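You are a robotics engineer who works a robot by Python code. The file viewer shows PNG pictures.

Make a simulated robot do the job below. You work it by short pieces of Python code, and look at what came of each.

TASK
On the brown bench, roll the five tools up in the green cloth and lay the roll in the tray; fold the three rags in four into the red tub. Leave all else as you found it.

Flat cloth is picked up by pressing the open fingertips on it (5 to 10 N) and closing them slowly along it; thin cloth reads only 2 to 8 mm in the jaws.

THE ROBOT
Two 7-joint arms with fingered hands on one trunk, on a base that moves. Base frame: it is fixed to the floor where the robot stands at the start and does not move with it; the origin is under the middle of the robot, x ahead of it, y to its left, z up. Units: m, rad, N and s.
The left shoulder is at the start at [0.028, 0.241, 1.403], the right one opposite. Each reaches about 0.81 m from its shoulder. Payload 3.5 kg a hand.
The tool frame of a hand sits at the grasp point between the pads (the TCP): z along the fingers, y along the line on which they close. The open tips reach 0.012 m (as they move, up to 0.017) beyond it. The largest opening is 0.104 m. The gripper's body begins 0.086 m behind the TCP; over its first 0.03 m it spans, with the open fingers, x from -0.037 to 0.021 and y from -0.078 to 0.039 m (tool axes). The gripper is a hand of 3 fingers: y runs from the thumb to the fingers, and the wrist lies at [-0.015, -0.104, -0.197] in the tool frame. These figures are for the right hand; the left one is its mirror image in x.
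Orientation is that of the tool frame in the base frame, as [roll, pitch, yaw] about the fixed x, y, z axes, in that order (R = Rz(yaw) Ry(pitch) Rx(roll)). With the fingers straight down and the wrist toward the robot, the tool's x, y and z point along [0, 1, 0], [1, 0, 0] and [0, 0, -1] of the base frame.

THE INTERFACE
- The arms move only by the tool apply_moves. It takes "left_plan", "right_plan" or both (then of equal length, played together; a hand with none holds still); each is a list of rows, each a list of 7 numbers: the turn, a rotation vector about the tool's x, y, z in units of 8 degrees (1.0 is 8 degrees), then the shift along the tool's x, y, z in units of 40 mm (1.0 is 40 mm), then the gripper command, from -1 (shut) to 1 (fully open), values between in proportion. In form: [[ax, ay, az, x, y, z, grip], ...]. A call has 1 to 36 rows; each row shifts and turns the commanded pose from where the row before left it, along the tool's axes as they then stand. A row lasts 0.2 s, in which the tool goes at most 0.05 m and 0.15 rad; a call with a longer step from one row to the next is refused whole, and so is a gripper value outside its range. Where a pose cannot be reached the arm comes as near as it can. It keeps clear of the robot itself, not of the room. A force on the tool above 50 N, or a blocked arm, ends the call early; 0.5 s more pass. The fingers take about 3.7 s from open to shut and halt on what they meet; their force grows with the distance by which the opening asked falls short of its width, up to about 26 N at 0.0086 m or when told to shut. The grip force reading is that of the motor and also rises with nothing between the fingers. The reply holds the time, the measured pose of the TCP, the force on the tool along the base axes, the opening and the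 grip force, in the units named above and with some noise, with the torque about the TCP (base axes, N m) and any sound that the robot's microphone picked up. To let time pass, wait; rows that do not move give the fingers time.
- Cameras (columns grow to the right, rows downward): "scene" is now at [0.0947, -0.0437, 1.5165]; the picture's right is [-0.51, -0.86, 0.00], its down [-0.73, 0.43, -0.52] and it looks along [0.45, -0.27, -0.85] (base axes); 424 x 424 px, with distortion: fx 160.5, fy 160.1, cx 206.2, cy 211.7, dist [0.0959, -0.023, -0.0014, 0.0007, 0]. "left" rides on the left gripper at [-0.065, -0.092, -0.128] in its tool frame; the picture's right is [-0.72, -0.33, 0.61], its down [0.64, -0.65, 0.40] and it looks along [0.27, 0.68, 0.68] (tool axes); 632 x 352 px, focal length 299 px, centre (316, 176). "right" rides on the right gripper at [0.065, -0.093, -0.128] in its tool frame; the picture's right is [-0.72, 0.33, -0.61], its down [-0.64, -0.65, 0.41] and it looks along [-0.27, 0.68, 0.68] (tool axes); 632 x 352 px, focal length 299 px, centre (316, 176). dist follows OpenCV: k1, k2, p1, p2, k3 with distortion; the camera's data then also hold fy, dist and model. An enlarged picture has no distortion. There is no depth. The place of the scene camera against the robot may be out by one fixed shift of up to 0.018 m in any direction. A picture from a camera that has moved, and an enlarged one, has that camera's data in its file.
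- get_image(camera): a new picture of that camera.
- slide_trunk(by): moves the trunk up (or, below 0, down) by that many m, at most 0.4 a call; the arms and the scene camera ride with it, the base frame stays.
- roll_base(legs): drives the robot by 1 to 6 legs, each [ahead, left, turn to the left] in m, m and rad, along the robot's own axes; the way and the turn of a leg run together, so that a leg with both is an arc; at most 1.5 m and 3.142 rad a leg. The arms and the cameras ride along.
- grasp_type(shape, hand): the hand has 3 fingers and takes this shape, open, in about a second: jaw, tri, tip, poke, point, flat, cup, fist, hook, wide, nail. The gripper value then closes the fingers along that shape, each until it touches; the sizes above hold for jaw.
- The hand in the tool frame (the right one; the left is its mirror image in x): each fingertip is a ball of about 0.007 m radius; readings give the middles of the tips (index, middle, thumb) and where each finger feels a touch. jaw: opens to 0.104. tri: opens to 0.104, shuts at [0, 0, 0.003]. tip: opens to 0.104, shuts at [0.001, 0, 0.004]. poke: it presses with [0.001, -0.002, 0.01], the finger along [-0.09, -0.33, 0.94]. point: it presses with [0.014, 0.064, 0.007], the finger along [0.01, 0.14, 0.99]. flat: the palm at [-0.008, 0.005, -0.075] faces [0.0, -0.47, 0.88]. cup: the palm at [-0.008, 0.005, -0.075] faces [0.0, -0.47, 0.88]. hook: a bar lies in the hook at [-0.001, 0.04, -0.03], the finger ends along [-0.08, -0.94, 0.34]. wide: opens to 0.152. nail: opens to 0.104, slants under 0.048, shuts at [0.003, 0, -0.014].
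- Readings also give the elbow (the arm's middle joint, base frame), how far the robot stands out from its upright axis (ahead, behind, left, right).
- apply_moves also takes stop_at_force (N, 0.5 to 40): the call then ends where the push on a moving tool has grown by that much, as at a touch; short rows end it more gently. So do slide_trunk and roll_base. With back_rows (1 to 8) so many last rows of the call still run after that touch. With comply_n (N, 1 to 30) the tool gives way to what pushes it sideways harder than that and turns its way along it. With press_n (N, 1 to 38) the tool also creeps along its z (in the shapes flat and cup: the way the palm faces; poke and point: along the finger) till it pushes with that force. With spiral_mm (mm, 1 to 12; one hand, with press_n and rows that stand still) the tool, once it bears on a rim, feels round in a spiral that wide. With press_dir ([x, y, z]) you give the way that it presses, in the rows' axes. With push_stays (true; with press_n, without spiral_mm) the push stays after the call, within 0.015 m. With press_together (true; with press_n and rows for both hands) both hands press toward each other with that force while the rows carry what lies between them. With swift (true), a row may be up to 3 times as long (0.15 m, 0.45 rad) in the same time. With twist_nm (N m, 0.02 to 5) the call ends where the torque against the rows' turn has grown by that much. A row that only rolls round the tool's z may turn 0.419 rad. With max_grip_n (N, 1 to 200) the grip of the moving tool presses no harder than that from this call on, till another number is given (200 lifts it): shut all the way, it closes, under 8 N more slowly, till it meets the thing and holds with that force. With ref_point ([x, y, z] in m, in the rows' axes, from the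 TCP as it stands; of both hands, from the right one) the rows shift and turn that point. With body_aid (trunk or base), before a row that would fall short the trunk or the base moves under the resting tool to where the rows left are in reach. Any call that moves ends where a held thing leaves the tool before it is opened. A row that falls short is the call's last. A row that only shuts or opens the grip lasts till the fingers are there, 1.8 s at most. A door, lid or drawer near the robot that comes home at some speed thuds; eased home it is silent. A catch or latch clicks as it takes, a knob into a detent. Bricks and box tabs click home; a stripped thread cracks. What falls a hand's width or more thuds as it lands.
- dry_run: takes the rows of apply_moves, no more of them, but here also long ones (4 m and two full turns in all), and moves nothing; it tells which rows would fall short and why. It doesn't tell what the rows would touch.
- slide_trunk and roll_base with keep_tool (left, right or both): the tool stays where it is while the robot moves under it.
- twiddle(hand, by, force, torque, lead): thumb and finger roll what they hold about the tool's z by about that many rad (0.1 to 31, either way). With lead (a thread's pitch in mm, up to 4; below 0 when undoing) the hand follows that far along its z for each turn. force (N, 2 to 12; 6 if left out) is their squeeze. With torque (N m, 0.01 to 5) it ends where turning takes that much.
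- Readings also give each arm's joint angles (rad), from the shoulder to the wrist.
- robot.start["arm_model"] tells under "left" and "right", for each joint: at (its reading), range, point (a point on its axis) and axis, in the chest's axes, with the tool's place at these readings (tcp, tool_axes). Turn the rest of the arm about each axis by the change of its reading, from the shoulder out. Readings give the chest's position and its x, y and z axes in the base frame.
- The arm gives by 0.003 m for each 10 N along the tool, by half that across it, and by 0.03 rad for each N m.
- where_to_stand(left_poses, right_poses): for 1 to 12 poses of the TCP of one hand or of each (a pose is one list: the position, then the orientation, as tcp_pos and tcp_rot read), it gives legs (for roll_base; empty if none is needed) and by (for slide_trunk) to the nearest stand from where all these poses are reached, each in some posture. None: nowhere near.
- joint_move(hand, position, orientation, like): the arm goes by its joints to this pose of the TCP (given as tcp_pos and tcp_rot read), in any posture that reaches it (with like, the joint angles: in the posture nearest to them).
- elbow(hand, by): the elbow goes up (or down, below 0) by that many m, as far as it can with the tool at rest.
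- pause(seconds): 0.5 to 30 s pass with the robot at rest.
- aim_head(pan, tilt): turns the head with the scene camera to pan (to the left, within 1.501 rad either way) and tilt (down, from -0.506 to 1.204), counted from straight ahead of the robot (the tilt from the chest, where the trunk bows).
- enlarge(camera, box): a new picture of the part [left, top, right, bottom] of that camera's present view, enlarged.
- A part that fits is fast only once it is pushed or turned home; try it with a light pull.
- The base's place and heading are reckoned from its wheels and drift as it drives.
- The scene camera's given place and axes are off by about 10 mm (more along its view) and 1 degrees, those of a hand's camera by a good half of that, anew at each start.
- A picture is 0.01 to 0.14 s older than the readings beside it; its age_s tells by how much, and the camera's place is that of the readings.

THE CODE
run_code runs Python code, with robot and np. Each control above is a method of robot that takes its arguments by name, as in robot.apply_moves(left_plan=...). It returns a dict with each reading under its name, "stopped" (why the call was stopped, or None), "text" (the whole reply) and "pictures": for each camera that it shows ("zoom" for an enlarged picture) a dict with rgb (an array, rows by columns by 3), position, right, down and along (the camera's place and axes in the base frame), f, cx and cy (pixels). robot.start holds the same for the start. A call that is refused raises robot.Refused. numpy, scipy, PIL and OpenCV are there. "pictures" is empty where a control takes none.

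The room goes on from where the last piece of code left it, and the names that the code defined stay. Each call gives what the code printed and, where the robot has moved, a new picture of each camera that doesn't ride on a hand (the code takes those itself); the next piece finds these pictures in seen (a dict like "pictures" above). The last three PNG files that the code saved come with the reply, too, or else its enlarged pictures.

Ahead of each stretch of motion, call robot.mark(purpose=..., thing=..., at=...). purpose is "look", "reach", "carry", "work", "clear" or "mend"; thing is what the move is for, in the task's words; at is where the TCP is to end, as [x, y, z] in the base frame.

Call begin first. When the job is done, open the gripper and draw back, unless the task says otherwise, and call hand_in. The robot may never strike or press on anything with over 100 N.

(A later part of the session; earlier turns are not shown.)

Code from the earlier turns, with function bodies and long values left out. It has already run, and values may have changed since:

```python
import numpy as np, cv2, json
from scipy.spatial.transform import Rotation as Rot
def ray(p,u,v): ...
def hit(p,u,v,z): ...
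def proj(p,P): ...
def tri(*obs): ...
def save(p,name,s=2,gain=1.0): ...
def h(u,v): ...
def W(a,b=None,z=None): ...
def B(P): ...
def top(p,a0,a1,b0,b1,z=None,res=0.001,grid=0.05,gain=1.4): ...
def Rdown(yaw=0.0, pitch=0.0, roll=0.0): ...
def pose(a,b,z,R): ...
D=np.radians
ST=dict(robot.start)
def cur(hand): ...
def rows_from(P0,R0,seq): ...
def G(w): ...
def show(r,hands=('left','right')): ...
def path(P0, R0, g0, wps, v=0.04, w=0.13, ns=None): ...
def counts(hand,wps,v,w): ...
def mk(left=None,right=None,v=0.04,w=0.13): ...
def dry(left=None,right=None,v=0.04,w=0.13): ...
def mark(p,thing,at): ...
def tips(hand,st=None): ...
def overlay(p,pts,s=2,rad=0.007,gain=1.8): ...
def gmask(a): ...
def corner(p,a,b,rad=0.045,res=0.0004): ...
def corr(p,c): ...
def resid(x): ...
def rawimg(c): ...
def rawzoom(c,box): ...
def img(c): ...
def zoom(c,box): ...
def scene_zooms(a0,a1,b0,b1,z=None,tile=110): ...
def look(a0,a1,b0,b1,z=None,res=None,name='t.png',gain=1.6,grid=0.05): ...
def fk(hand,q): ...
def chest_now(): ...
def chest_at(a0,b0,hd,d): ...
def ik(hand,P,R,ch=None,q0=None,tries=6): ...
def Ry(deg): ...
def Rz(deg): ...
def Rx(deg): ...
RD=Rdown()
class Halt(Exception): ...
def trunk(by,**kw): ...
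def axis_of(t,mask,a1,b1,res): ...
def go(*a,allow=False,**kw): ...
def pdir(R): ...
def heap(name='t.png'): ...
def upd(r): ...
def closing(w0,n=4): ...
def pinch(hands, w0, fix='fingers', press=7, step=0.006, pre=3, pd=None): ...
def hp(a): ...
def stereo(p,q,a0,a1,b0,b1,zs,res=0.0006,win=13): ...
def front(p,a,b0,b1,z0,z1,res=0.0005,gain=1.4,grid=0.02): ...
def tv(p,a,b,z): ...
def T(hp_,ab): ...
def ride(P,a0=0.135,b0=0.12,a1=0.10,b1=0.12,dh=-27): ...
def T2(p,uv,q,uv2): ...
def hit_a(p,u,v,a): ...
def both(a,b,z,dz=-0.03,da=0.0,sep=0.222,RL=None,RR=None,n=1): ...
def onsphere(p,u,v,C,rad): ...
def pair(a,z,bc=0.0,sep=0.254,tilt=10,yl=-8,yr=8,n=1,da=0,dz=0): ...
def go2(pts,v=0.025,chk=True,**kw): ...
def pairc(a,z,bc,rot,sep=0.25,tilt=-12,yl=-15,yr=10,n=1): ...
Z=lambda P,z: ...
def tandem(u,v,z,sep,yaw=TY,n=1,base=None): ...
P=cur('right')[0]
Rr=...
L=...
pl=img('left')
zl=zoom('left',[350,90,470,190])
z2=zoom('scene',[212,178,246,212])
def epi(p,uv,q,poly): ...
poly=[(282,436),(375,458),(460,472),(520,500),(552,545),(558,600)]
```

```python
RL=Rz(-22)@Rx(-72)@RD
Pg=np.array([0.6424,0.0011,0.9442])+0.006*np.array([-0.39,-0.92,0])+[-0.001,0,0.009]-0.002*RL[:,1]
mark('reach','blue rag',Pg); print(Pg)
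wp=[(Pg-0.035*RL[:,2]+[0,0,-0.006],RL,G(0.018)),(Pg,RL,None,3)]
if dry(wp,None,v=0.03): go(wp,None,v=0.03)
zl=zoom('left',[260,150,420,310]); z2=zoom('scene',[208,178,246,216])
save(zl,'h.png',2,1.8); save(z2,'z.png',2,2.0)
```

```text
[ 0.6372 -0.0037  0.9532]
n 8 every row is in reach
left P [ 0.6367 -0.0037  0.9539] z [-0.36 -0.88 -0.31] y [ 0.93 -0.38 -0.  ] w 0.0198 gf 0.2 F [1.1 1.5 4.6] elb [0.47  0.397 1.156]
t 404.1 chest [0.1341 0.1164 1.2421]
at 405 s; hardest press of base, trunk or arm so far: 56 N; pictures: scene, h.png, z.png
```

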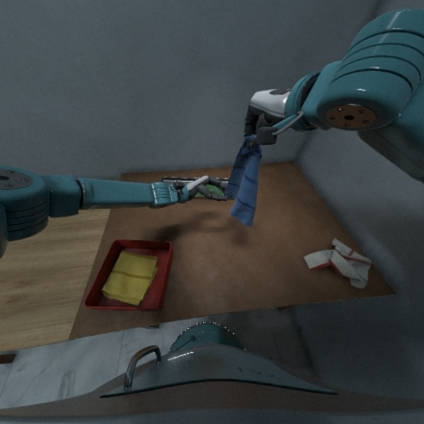

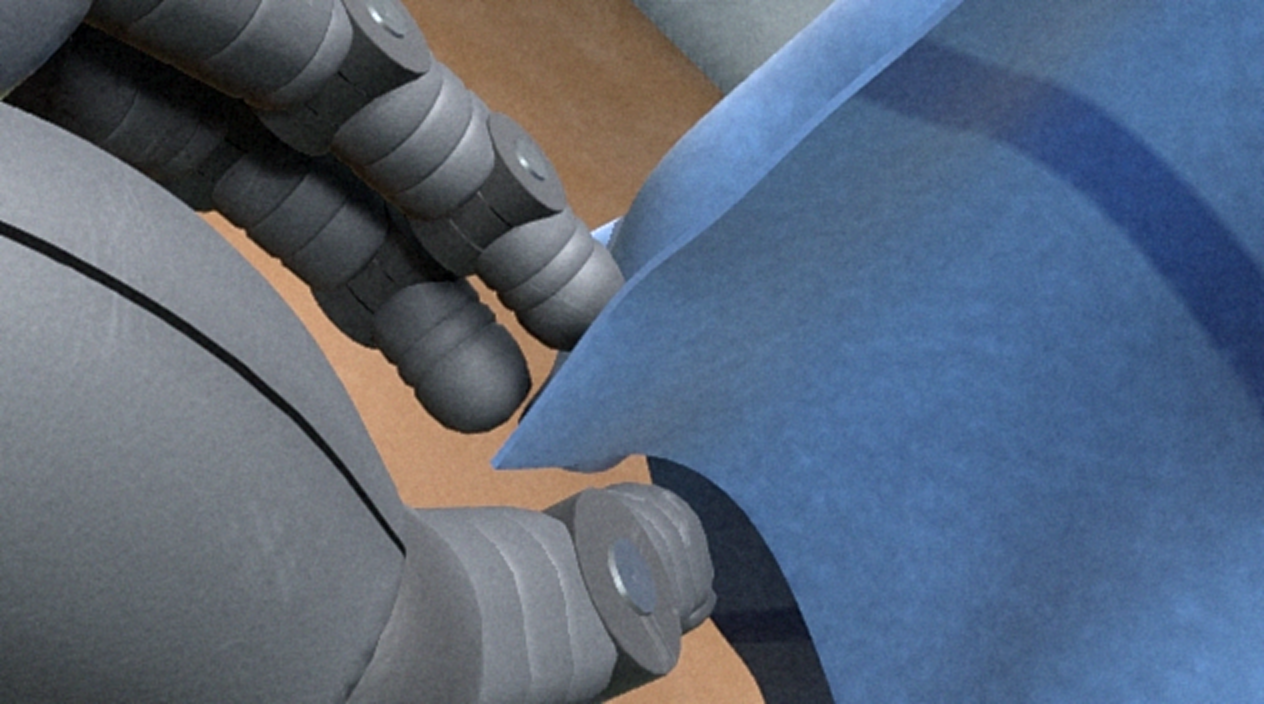

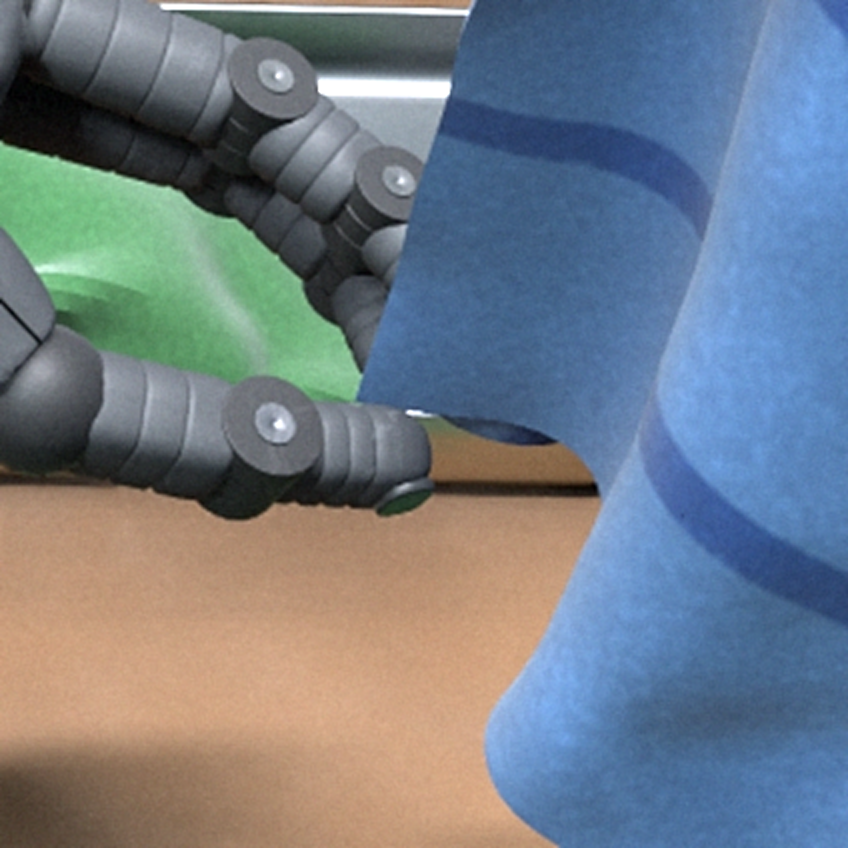

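```python
P,R=cur('left')
go([(P+0.0015*R[:,2],None,-1,2)],None,max_grip_n=200,allow=True)
print(ST['left_touch'], np.linalg.norm(cur('left')[0]-cur('right')[0]))
zl=zoom('left',[260,150,420,310])
L=[([0.625,0.055,0.985],Rz(-16)@Rx(-52)@RD,None)]
Rr=[([0.597,-0.06,1.145],Rz(5)@Ry(-18)@RD,None)]
print(np.linalg.norm(np.array(L[0][0])-Rr[0][0]))
mark('work','blue rag',[0.58,0.11,1.09])
if dry(L,Rr,v=0.025): go(L,Rr,v=0.025,allow=True)
pl=img('left'); z2=zoom('scene',[190,130,300,240])
save(np.vstack([zl['rgb'],pl['rgb']]),'h.png',1.5,1.6); save(z2,'z.png',2,1.8)
```

```text
left P [ 0.6367 -0.0044  0.9543] z [-0.36 -0.88 -0.31] y [ 0.93 -0.38 -0.  ] w 0.0 gf 25.8 F [0.7 1.7 6. ] elb [0.47  0.397 1.156]
t 409.0 chest [0.1342 0.1165 1.2421]
[[-0.0066, 0.0109, 0.0108], None, None] 0.20643630979069538
0.19902009948746385
n 3 every row is in reach
left P [0.6247 0.0547 0.9845] z [-0.21 -0.76 -0.62] y [ 0.96 -0.27 -0.  ] w 0.0 gf 26.0 F [0.4 1.3 2.5] elb [0.451 0.479 1.186]
right P [ 0.5972 -0.0596  1.1458] z [ 0.31  0.03 -0.95] y [0.95 0.09 0.31] w 0.008 gf 25.7 F [-0.8  1.8  0.8] elb [ 0.346 -0.321  1.174]
t 410.7 chest [0.1342 0.1164 1.2421]
at 411 s; hardest press of base, trunk or arm so far: 56 N; pictures: scene, h.png, z.png
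```

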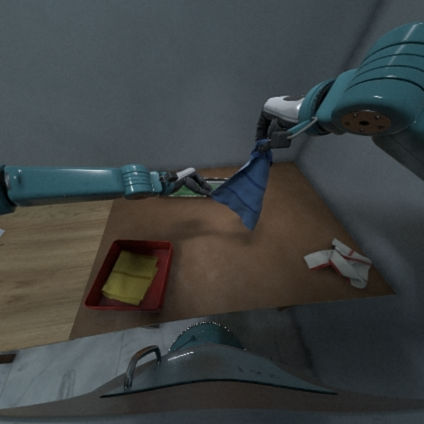

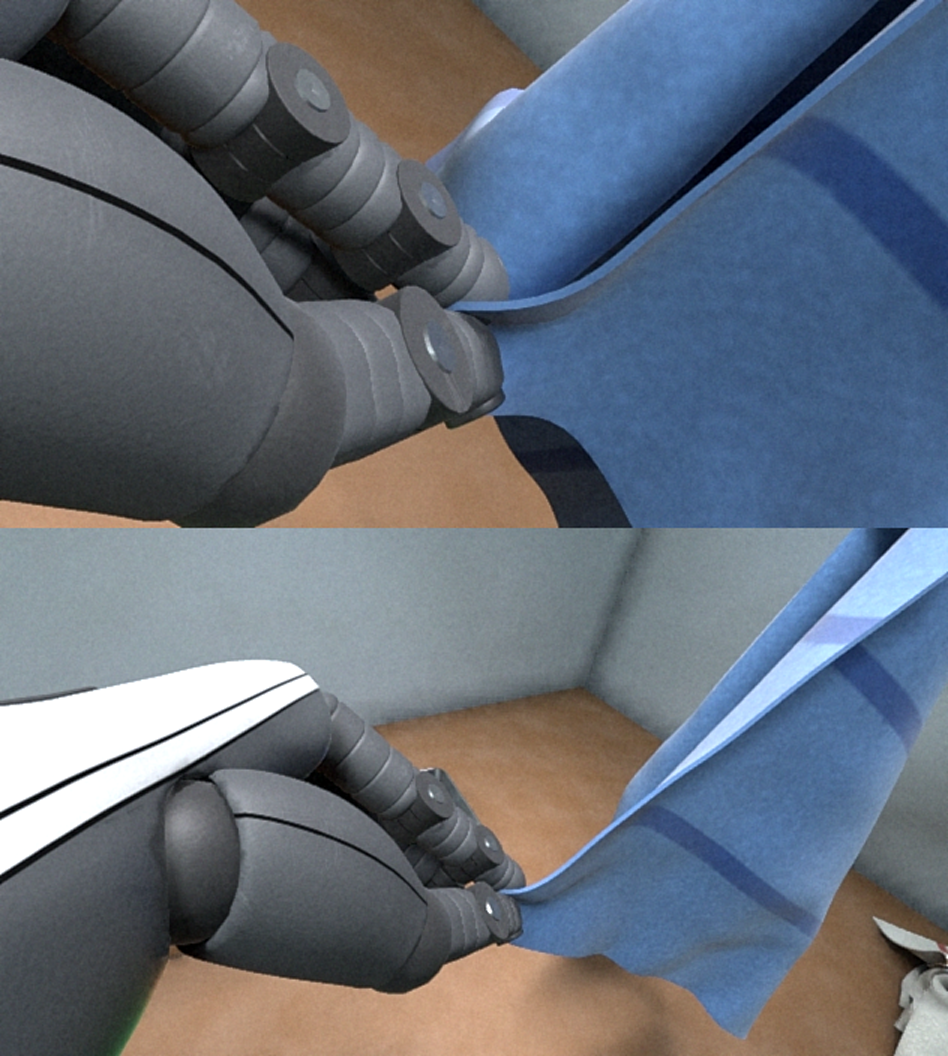

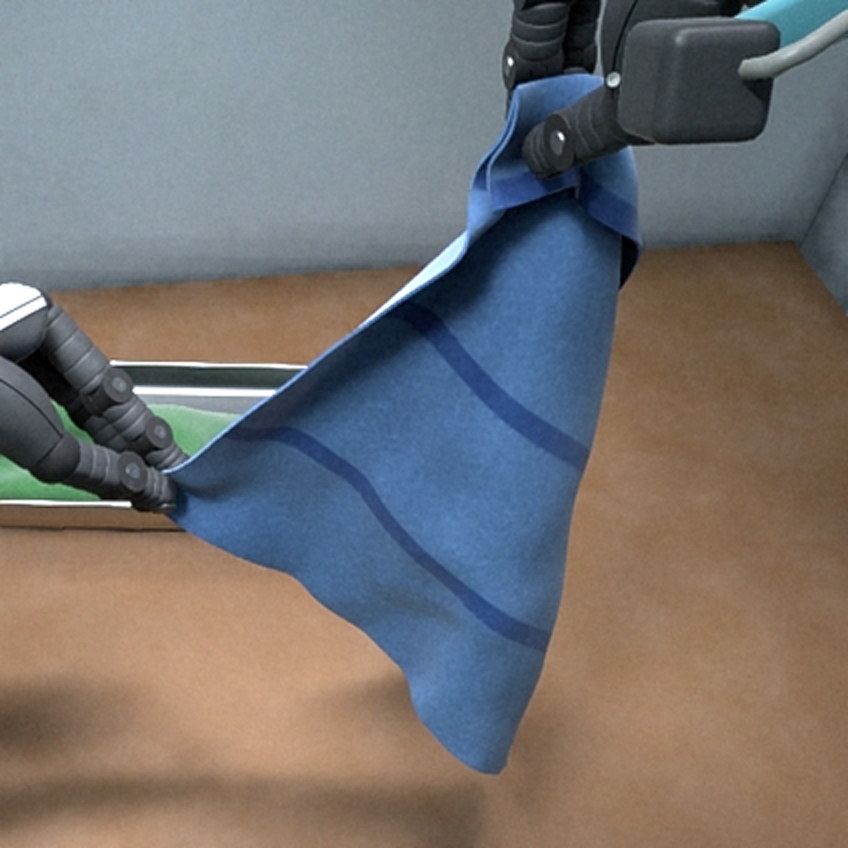

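```python
L=[([0.60,0.10,1.06],Rz(-10)@Rx(-20)@Ry(-6)@RD,None),([0.58,0.095,1.13],Rz(-8)@Rx(0)@Ry(-14)@RD,None),([0.57,0.06,1.17],Rz(-8)@Rx(12)@Ry(-18)@RD,None)]
Rr=[([0.585,-0.09,1.10],Rz(0)@Rx(10)@Ry(-12)@RD,None),([0.565,-0.08,1.04],Rz(-8)@Rx(35)@Ry(-5)@RD,None),([0.55,-0.025,0.992],Rz(-15)@Rx(60)@RD,None)]
print([np.linalg.norm(np.array(a[0])-b[0]) for a,b in zip(L,Rr)])
mark('work','blue rag',Rr[-1][0])
if dry(L,Rr,v=0.03): go(L,Rr,v=0.03,allow=True)
pr=img('right'); z2=zoom('scene',[170,120,300,250])
save(pr,'h.png',2,1.6); save(z2,'z.png',2,1.9)
```

```text
[np.float64(0.19474342094150449), np.float64(0.19735754355990542), np.float64(0.198264974213803)]
n 13 every row is in reach
left P [0.569  0.0604 1.1684] z [ 0.33  0.15 -0.93] y [ 0.93 -0.2   0.3 ] w 0.0 gf 25.9 F [-0.3 -0.6 -2.1] elb [0.449 0.338 1.381]
right P [ 0.5494 -0.0256  0.9929] z [ 0.22  0.84 -0.5 ] y [ 0.97 -0.26 -0.  ] w 0.008 gf 26.1 F [0.8 2.3 2.1] elb [ 0.19  -0.35   1.048]
t 414.8 chest [0.1343 0.1166 1.2417]
at 415 s; hardest press of base, trunk or arm so far: 56 N; pictures: scene, h.png, z.png
```

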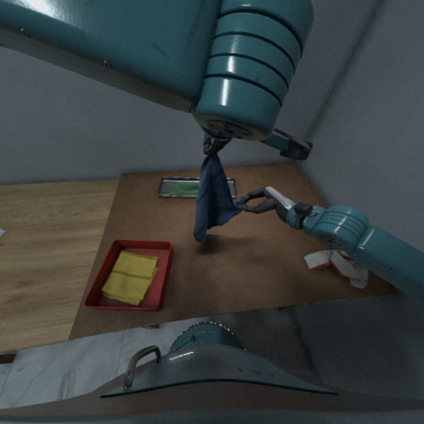

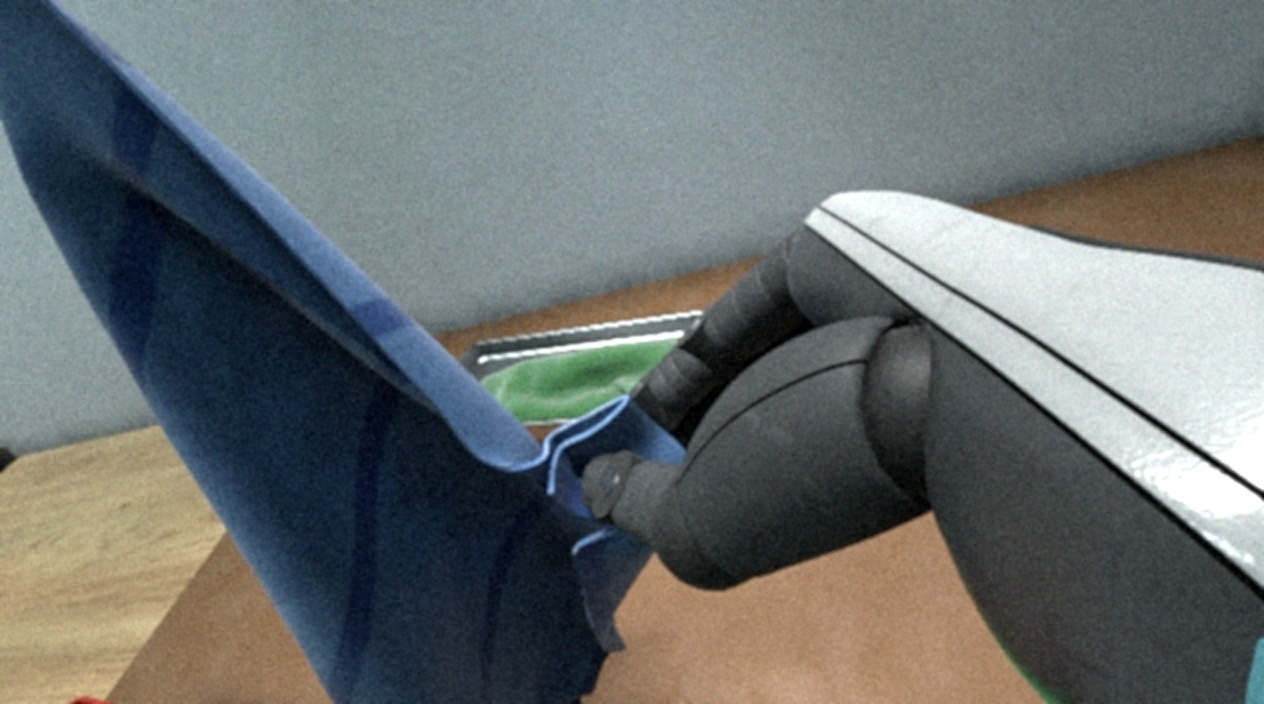

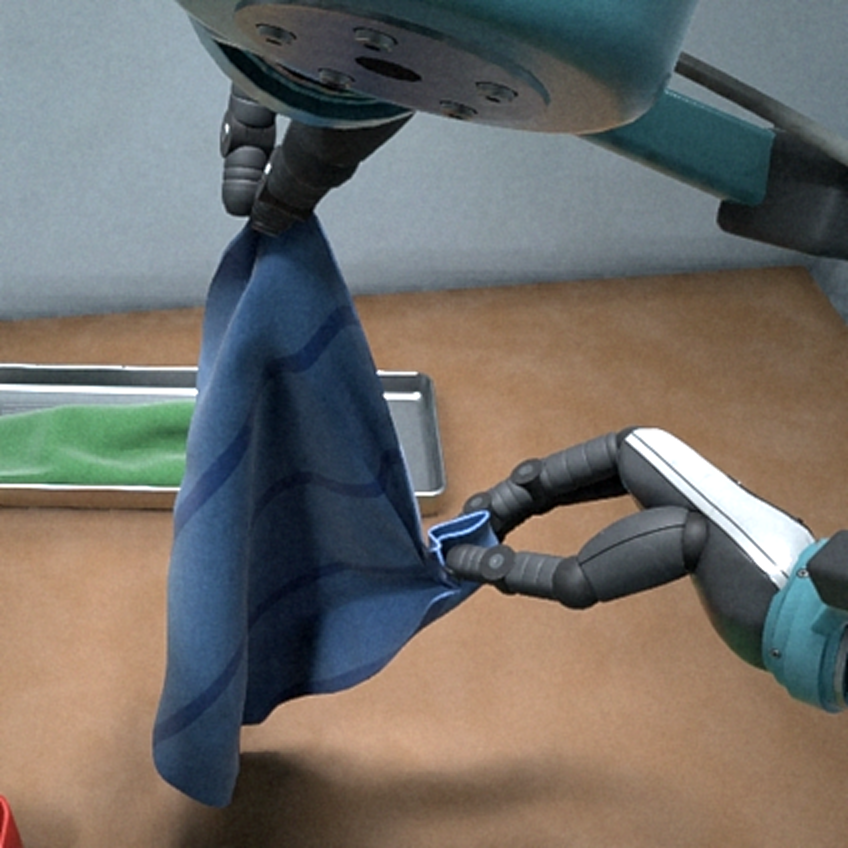

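```python
mark('reach','blue rag',[0.545,-0.035,0.93])
go(None,[(None,None,G(0.028),2),([0.54,-0.04,0.94],Rz(-18)@Rx(68)@RD,None,3)],allow=True)
upd(robot.pause(seconds=0.5))
pr=img('right'); z2=zoom('scene',[180,160,270,250])
save(pr,'h.png',2,1.8); save(z2,'z.png',2,2.1)
```

```text
right P [ 0.5401 -0.0401  0.9391] z [ 0.29  0.88 -0.38] y [ 0.95 -0.31  0.  ] w 0.0289 gf 0.1 F [ 0.2  2.2 -0.5] elb [ 0.148 -0.337  1.025]
t 417.8 chest [0.1342 0.1165 1.2417]
at 419 s; hardest press of base, trunk or arm so far: 56 N; pictures: scene, h.png, z.png
```

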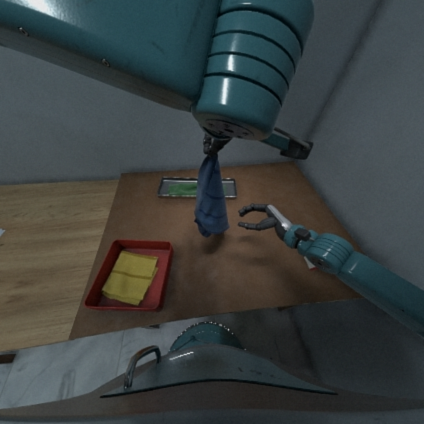

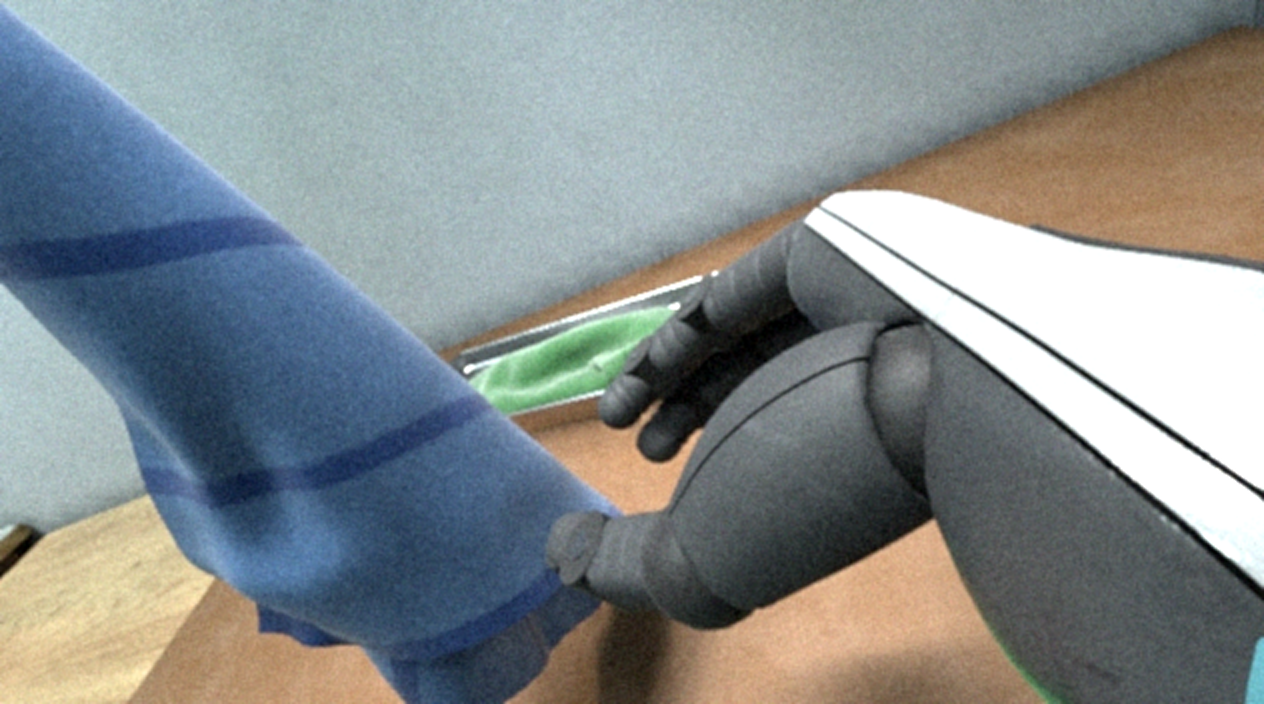

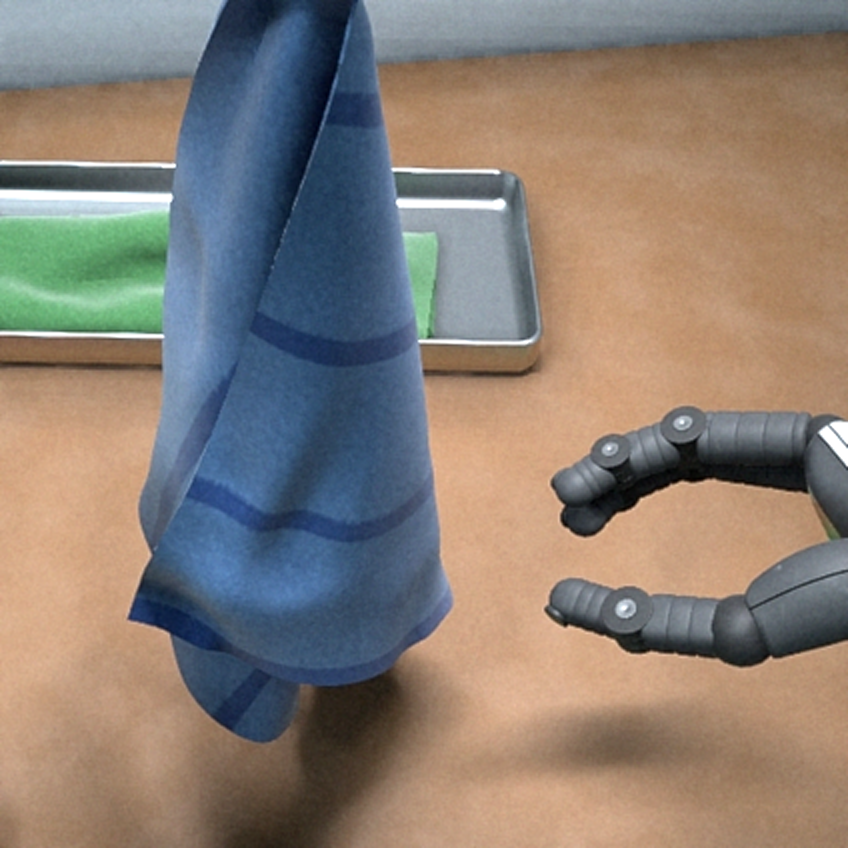

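```python
pr=img('right'); z2=zoom('scene',[180,180,250,250]); zr=zoom('right',[50,200,330,352])
save(zr,'h.png',2,2.0); save(z2,'z.png',2,2.2)
PL,RLc=cur('left')
for yaw in (40,60,80,100,120,-100,-130,-160):
    for P in ([0.57,0.06,1.17],[0.55,0.12,1.17]):
        print(yaw,P,ik('left',P,Rz(yaw)@Rx(5)@Ry(-15)@RD))
for yaw in (-60,-75,-90):
    for roll in (50,72):
        print('R',yaw,roll,ik('right',[0.52,0.06,0.92],Rz(yaw)@Rx(roll)@RD))
```

```text
40 [0.57, 0.06, 1.17] (np.float64(0.0), array([ 2.22, -0.2 , -1.86,  1.38,  1.51, -1.95,  2.14]), array([0.421, 0.236, 1.384]), array([ 0.484, -0.007,  1.3  ]))
40 [0.55, 0.12, 1.17] (np.float64(0.0), array([ 2.28, -0.01, -1.86,  1.7 ,  1.56, -1.95,  2.28]), array([0.428, 0.294, 1.405]), array([0.464, 0.053, 1.3  ]))
60 [0.57, 0.06, 1.17] (np.float64(0.0137), array([ 2.3 , -0.34, -2.08,  1.13,  1.84, -1.95,  2.26]), array([0.397, 0.203, 1.391]), array([ 0.509, -0.018,  1.301]))
60 [0.55, 0.12, 1.17] (np.float64(0.0), array([ 2.36, -0.18, -2.05,  1.43,  1.86, -1.95,  2.39]), array([0.405, 0.248, 1.415]), array([0.492, 0.028, 1.3  ]))
80 [0.57, 0.06, 1.17] (np.float64(0.0495), array([ 2.34, -0.34, -2.22,  1.08,  2.11, -1.95,  2.45]), array([0.394, 0.205, 1.397]), array([0.529, 0.002, 1.302]))
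80 [0.55, 0.12, 1.17] (np.float64(0.0062), array([ 2.42, -0.34, -2.32,  1.17,  2.22, -1.95,  2.43]), array([0.383, 0.208, 1.413]), array([0.525, 0.02 , 1.301]))
100 [0.57, 0.06, 1.17] (np.float64(0.0771), array([ 2.35, -0.34, -2.36,  1.04,  2.4 , -1.95,  2.67]), array([0.395, 0.207, 1.398]), array([0.546, 0.02 , 1.298]))
100 [0.55, 0.12, 1.17] (np.float64(0.0357), array([ 2.43, -0.34, -2.48,  1.13,  2.49, -1.95,  2.61]), array([0.385, 0.211, 1.414]), array([0.547, 0.042, 1.299]))
120 [0.57, 0.06, 1.17] (np.float64(0.0937), array([ 2.34, -0.34, -2.49,  0.99,  2.7 , -1.95,  2.91]), array([0.399, 0.21 , 1.395]), array([0.562, 0.034, 1.293]))
120 [0.55, 0.12, 1.17] (np.float64(0.0605), array([ 2.4 , -0.3 , -2.51,  1.13,  2.69, -1.95,  2.91]), array([0.396, 0.223, 1.41 ]), array([0.556, 0.057, 1.292]))
-100 [0.57, 0.06, 1.17] (np.float64(0.0001), array([ 1.53,  0.45, -1.04,  1.58,  1.85, -1.22, -0.59]), array([0.473, 0.43 , 1.214]), array([0.593, 0.166, 1.3  ]))
-100 [0.55, 0.12, 1.17] (np.float64(0.0001), array([ 1.49,  0.65, -1.01,  1.76,  1.93, -1.23, -0.6 ]), array([0.452, 0.486, 1.209]), array([0.573, 0.226, 1.3  ]))
-130 [0.57, 0.06, 1.17] (np.float64(0.0), array([ 1.5 ,  0.16, -0.83,  1.09,  1.93, -1.74, -1.15]), array([0.483, 0.344, 1.209]), array([0.643, 0.141, 1.3  ]))
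-130 [0.55, 0.12, 1.17] (np.float64(0.0002), array([ 1.51,  0.41, -0.95,  1.34,  2.13, -1.66, -1.12]), array([0.476, 0.418, 1.209]), array([0.623, 0.201, 1.3  ]))
-160 [0.57, 0.06, 1.17] (np.float64(0.0136), array([ 2.  , -0.11, -2.22,  0.51,  0.  ,  1.95,  1.1 ]), array([0.46 , 0.263, 1.318]), array([0.661, 0.1  , 1.299]))
-160 [0.55, 0.12, 1.17] (np.float64(0.0001), array([ 1.83,  0.19, -1.53,  0.86,  2.57, -1.95, -1.78]), array([0.48 , 0.348, 1.289]), array([0.653, 0.154, 1.3  ]))
R -60 50 (np.float64(0.0), array([ 0.02, -0.03, -0.83,  2.06, -0.87, -1.33,  1.93]), array([ 0.125, -0.095,  0.938]), array([0.374, 0.058, 1.007]))
R -60 72 (np.float64(0.0), array([-0.08,  0.09, -0.83,  1.96, -1.18, -0.95,  2.5 ]), array([ 0.09 , -0.127,  0.939]), array([0.354, 0.047, 0.953]))
R -75 50 (np.float64(0.0), array([ 0.1 , -0.12, -0.92,  1.91, -1.05, -1.57,  2.16]), array([ 0.151, -0.067,  0.943]), array([0.379, 0.096, 1.007]))
R -75 72 (np.float64(0.0), array([ 0.06,  0.01, -1.  ,  1.81, -1.29, -1.36,  2.67]), array([ 0.131, -0.104,  0.937]), array([0.356, 0.09 , 0.953]))
R -90 50 (np.float64(0.0), array([ 0.22, -0.22, -0.98,  1.71, -1.11, -1.83,  2.37]), array([ 0.187, -0.041,  0.955]), array([0.393, 0.131, 1.007]))
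R -90 72 (np.float64(0.0), array([ 0.2 , -0.12, -1.1 ,  1.6 , -1.31, -1.7 ,  2.8 ]), array([ 0.174, -0.069,  0.946]), array([0.37 , 0.131, 0.953]))
at 422 s; hardest press of base, trunk or arm so far: 56 N; pictures: h.png, z.png
```

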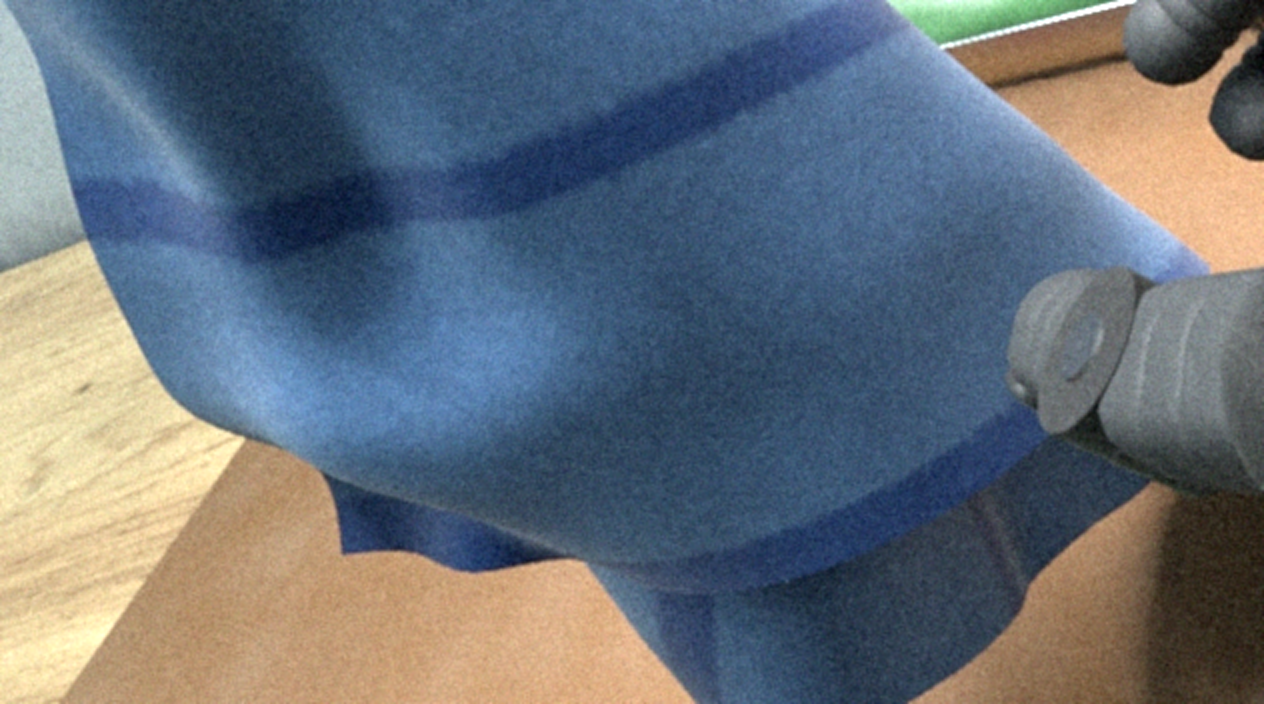

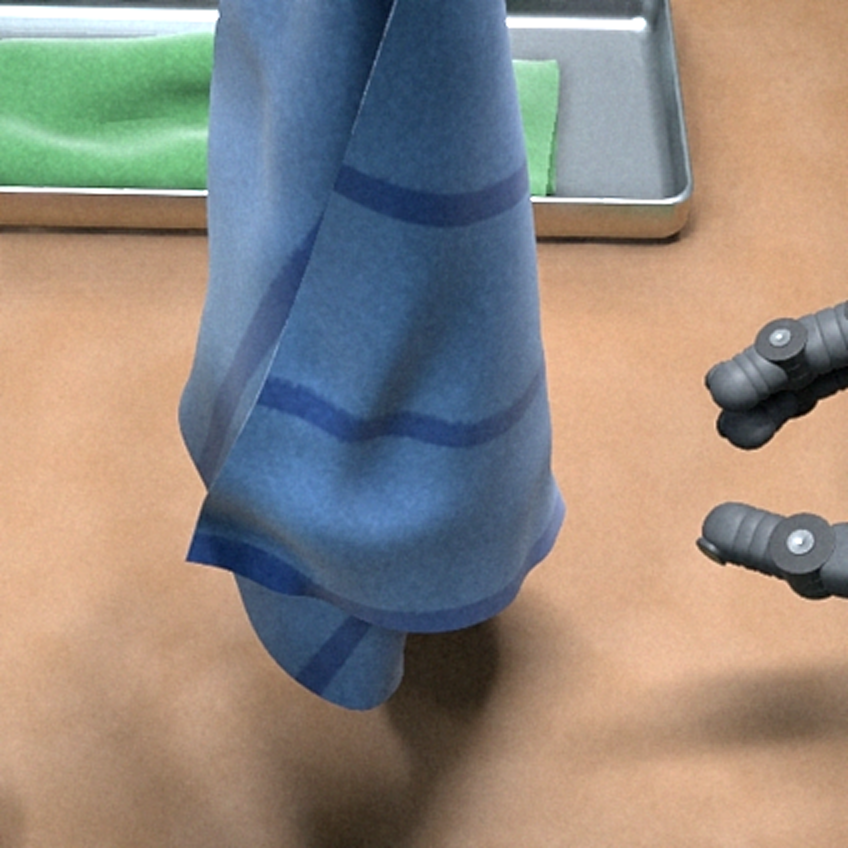

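```python
print('c1',T2(zr,(343,553),z2,(188,561)))
print('stripe1 end',T2(zr,(80,200),z2,(263,392)))
poly=[(188,561),(235,571),(275,593),(305,597),(360,620),(430,632),(490,620),(530,575),(565,515)]
for uv in ((400,551),(470,571),(585,562),(700,590),(850,565),(1000,475)): print('hem',uv,epi(zr,uv,z2,poly))
poly=[(188,561),(207,495),(260,400),(338,170)]
for uv in ((325,478),(245,437),(175,400),(125,320)): print('edge',uv,epi(zr,uv,z2,poly))
print('inner stripe end',T2(zr,(690,700),z2,(312,685)))
```

```text
c1 (array([0.5318, 0.1108, 0.9265]), 0.0036)
stripe1 end (array([0.5361, 0.0896, 0.9948]), 0.0013)
hem (400, 551) (array([0.5224, 0.0896, 0.9293]), 0.0)
hem (470, 571) (array([0.5184, 0.0763, 0.9261]), 0.0)
hem (585, 562) (array([0.5278, 0.0745, 0.9098]), 0.0)
hem (700, 590) (array([0.5247, 0.0576, 0.9014]), 0.0)
hem (850, 565) (array([0.5469, 0.061 , 0.8671]), 0.0)
hem (1000, 475) (array([0.6189, 0.0932, 0.7855]), 0.0)
edge (325, 478) (array([0.5348, 0.109 , 0.9349]), 0.0001)
edge (245, 437) (array([0.532 , 0.1069, 0.9501]), 0.0001)
edge (175, 400) (array([0.5299, 0.105 , 0.9625]), 0.0001)
edge (125, 320) (array([0.5315, 0.0992, 0.9768]), 0.0)
inner stripe end (array([0.5229, 0.0788, 0.876 ]), 0.0002)
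at 422 s; hardest press of base, trunk or arm so far: 56 N; pictures: none, as the robot has not moved
```

```python
PL,RLc=cur('left'); c1=np.array([0.533,0.109,0.927]); off=c1-PL
for rot,Pn in ((75,[0.56,0.12,1.165]),(85,[0.55,0.13,1.165]),(85,[0.55,0.11,1.165])):
  for tl in (0,10):
    Rn=Rz(rot)@RLc@Rot.from_euler('x',D(tl)).as_matrix()
    cn=np.array(Pn)+Rz(rot)@off
    for yaw,roll in ((-90,62),):
        RR=Rz(yaw)@Rx(roll)@RD
        print('---',rot,Pn,tl,Rn[:,2].round(2),cn.round(3))
        dry([(Pn,Rn,None),(None,None,None,3)],[(cn-0.06*RR[:,2],RR,None),(cn+[0,0,0.008],RR,None,3)],v=0.03)
```

```text
--- 75 [0.56, 0.12, 1.165] 0 [-0.06  0.36 -0.93] [0.504 0.098 0.923]
n 14 right hand would fall short: row 6, 7, 8, 9, 10, 11 (row 6: the arm would meet the robot's body; short by 0.015 m and 0.122 rad; no clear posture reaches the last pose from here; it does with the base -0.071 m ahead and 0.071 to the left; it does with the tool turned by [0.0, -0.209, 0.157] rad about the base axes; with body_aid the robot looks for a place from which the rows are in reach)
--- 75 [0.56, 0.12, 1.165] 10 [-0.13  0.21 -0.97] [0.504 0.098 0.923]
n 14 right hand would fall short: row 6, 7, 8, 9, 10, 11 (row 6: the arm would meet the robot's body; short by 0.015 m and 0.122 rad; no clear posture reaches the last pose from here; it does with the base -0.071 m ahead and 0.071 to the left; it does with the tool turned by [0.0, -0.209, 0.157] rad about the base axes; with body_aid the robot looks for a place from which the rows are in reach)
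--- 85 [0.55, 0.13, 1.165] 0 [-0.12  0.34 -0.93] [0.499 0.098 0.923]
n 15 right hand would fall short: row 6, 7, 8, 9, 10, 11, 12 (row 6: the arm would meet the robot's body; short by 0.007 m and 0.052 rad; no clear posture reaches the last pose from here; it does with the base -0.071 m ahead and 0.071 to the left; it does with the tool turned by [0.0, -0.401, 0.332] rad about the base axes; with body_aid the robot looks for a place from which the rows are in reach)
--- 85 [0.55, 0.13, 1.165] 10 [-0.16  0.18 -0.97] [0.499 0.098 0.923]
n 15 right hand would fall short: row 6, 7, 8, 9, 10, 11, 12 (row 6: the arm would meet the robot's body; short by 0.007 m and 0.052 rad; no clear posture reaches the last pose from here; it does with the base -0.071 m ahead and 0.071 to the left; it does with the tool turned by [0.0, -0.401, 0.332] rad about the base axes; with body_aid the robot looks for a place from which the rows are in reach)
--- 85 [0.55, 0.11, 1.165] 0 [-0.12  0.34 -0.93] [0.499 0.078 0.923]
n 15 left hand would fall short: row 12 (row 12: joint 2, 6 at its end (1 is at the shoulder); short by 0.002 m and 0.087 rad; no clear posture reaches the last pose from here; it does with the base 0.1 m ahead and 0.0 to the left; it does with the tool turned by [-0.209, 0.157, 0.052] rad about the base axes; with body_aid the robot looks for a place from which the rows are in reach)
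right hand would fall short: row 7, 8, 9, 10, 11, 12 (row 7: the arm would meet the robot's body; short by 0.006 m and 0.052 rad; no clear posture reaches the last pose from here; it does with the base -0.071 m ahead and 0.071 to the left; it does with the tool turned by [0.0, -0.209, 0.157] rad about the base axes; with body_aid the robot looks for a place from which the rows are in reach)
--- 85 [0.55, 0.11, 1.165] 10 [-0.16  0.18 -0.97] [0.499 0.078 0.923]
n 15 right hand would fall short: row 7, 8, 9, 10, 11, 12 (row 7: the arm would meet the robot's body; short by 0.006 m and 0.052 rad; no clear posture reaches the last pose from here; it does with the base -0.071 m ahead and 0.071 to the left; it does with the tool turned by [0.0, -0.209, 0.157] rad about the base axes; with body_aid the robot looks for a place from which the rows are in reach)
at 423 s; hardest press of base, trunk or arm so far: 56 N; pictures: scene
```

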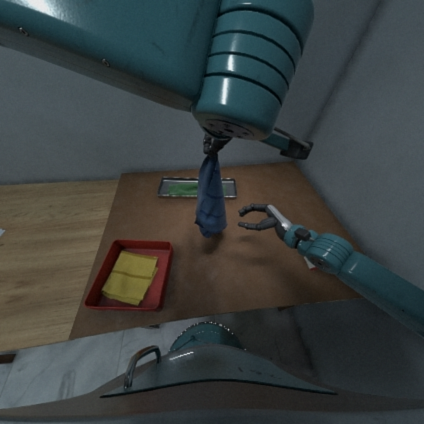

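```python
for yaw,tilt,Pn in ((-150,0,[0.52,0.10,1.165]),(-165,0,[0.50,0.10,1.165]),(-165,-15,[0.52,0.10,1.165]),(-175,-15,[0.51,0.10,1.165]),(-175,-25,[0.53,0.10,1.165])):
    rot=yaw+8
    Rn=Rz(yaw)@Rx(8)@Ry(-tilt)@RD; cn=np.array(Pn)+Rz(rot)@off
    yr=(265+rot)-90
    RR=Rz(yr)@Rx(68)@RD
    print('---',yaw,tilt,Pn,cn.round(3),'right yaw',yr)
    dry([([0.55,0.09,1.168],Rz(-85)@Rx(10)@Ry(-8)@RD,None),(Pn,Rn,None),(None,None,None,3)],[([0.54,-0.07,0.94],Rz(0)@Rx(68)@RD,None),(cn-0.07*RR[:,2],RR,None),(cn+[0,0,0.008],RR,None,3)],v=0.03)
```

```text
--- -150 0 [0.52, 0.1, 1.165] [0.578 0.084 0.923] right yaw 33
n 23 every row is in reach
--- -165 0 [0.5, 0.1, 1.165] [0.552 0.069 0.923] right yaw 18
n 25 every row is in reach
--- -165 -15 [0.52, 0.1, 1.165] [0.572 0.069 0.923] right yaw 18
n 25 every row is in reach
--- -175 -15 [0.51, 0.1, 1.165] [0.556 0.061 0.923] right yaw 8
n 26 every row is in reach
--- -175 -25 [0.53, 0.1, 1.165] [0.576 0.061 0.923] right yaw 8
n 27 every row is in reach
at 423 s; hardest press of base, trunk or arm so far: 56 N; pictures: scene
```

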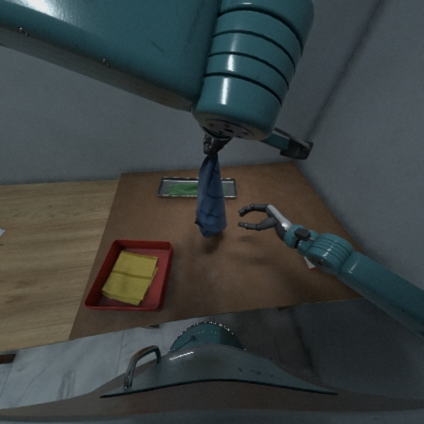

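```python
mark('work','blue rag',[0.52,0.10,1.178])
L=[([0.55,0.085,1.178],Rz(-85)@Rx(10)@Ry(-8)@RD,None),([0.52,0.10,1.178],Rz(-175)@Rx(8)@Ry(10)@RD,None)]
Rr=[([0.548,-0.035,0.94],Rz(-8)@Rx(68)@RD,G(0.02)),([0.555,-0.025,0.945],Rz(3)@Rx(68)@RD,None)]
if dry(L,Rr,v=0.03): go(L,Rr,v=0.03,allow=True)
upd(robot.pause(seconds=0.5))
pr=img('right'); z2=zoom('scene',[170,160,270,260])
save(pr,'h.png',2,1.8); save(z2,'z.png',2,2.1)
```

```text
n 23 every row is in reach
left P [0.5209 0.1004 1.1783] z [ 0.19 -0.12 -0.97] y [-0.98 -0.11 -0.18] w 0.0 gf 25.4 F [ 0.5  0.4 -0.1] elb [0.477 0.364 1.308]
right P [ 0.5551 -0.025   0.9456] z [-0.05  0.93 -0.37] y [1.   0.06 0.  ] w 0.0194 gf 0.1 F [ 1.   1.  -1.4] elb [ 0.282 -0.371  1.156]
t 428.1 chest [0.1342 0.1166 1.2415]
at 429 s; hardest press of base, trunk or arm so far: 56 N; pictures: scene, h.png, z.png
```

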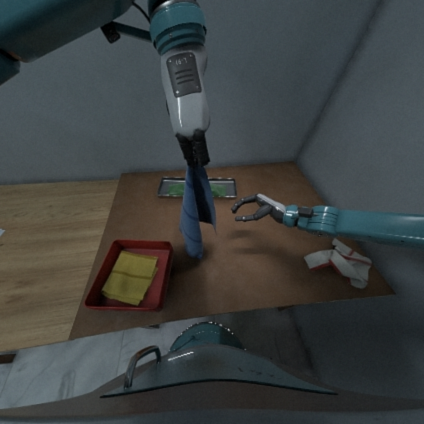

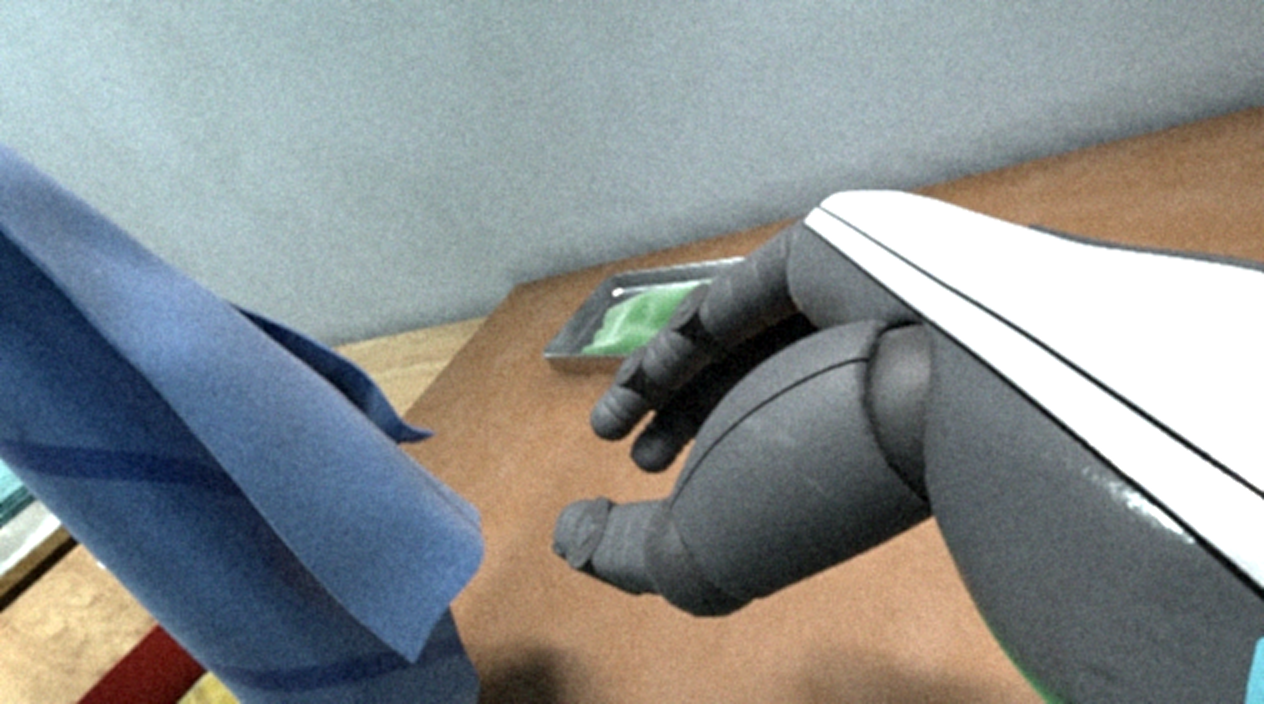

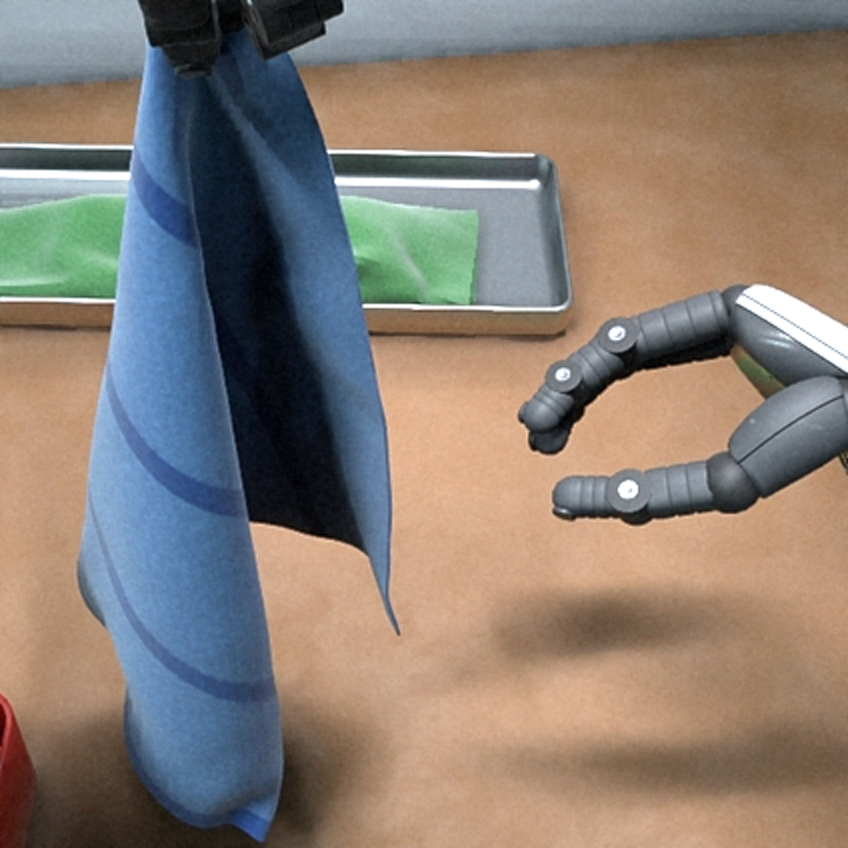

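```python
pl=img('left'); save(pl,'z.png',2,1.8)
zr=zoom('right',[100,130,260,270]); save(zr,'h.png',2,2.0)
PL=cur('left')[0]
o,d=ray(pr,216,217.5);o=B(o);d=B(d);print(o.round(3))
for t in np.arange(0.20,0.34,0.02):
    X=o+d*t; print(round(t,2),X.round(3),np.linalg.norm(X-PL).round(3),(proj(z2,W(X))[0]*2).round())
print('c3',T2(pr,(413,660),z2,(398,633)),'kink',T2(pr,(484,548),z2,(368,555)))
```

```text
[ 0.469 -0.126  1.051]
0.2 [0.551 0.036 0.967] 0.224 [414. 448.]
0.22 [0.559 0.052 0.958] 0.229 [366. 448.]
0.24 [0.567 0.068 0.95 ] 0.236 [319. 449.]
0.26 [0.575 0.084 0.941] 0.244 [275. 449.]
0.28 [0.583 0.1   0.933] 0.254 [232. 449.]
0.3 [0.591 0.116 0.924] 0.264 [190. 450.]
0.32 [0.6   0.132 0.916] 0.276 [151. 450.]
0.34 [0.608 0.149 0.907] 0.289 [112. 451.]
c3 (array([0.5019, 0.0469, 0.9179]), 0.0007) kink (array([0.543 , 0.0519, 0.912 ]), 0.0014)
at 429 s; hardest press of base, trunk or arm so far: 56 N; pictures: z.png, h.png
```

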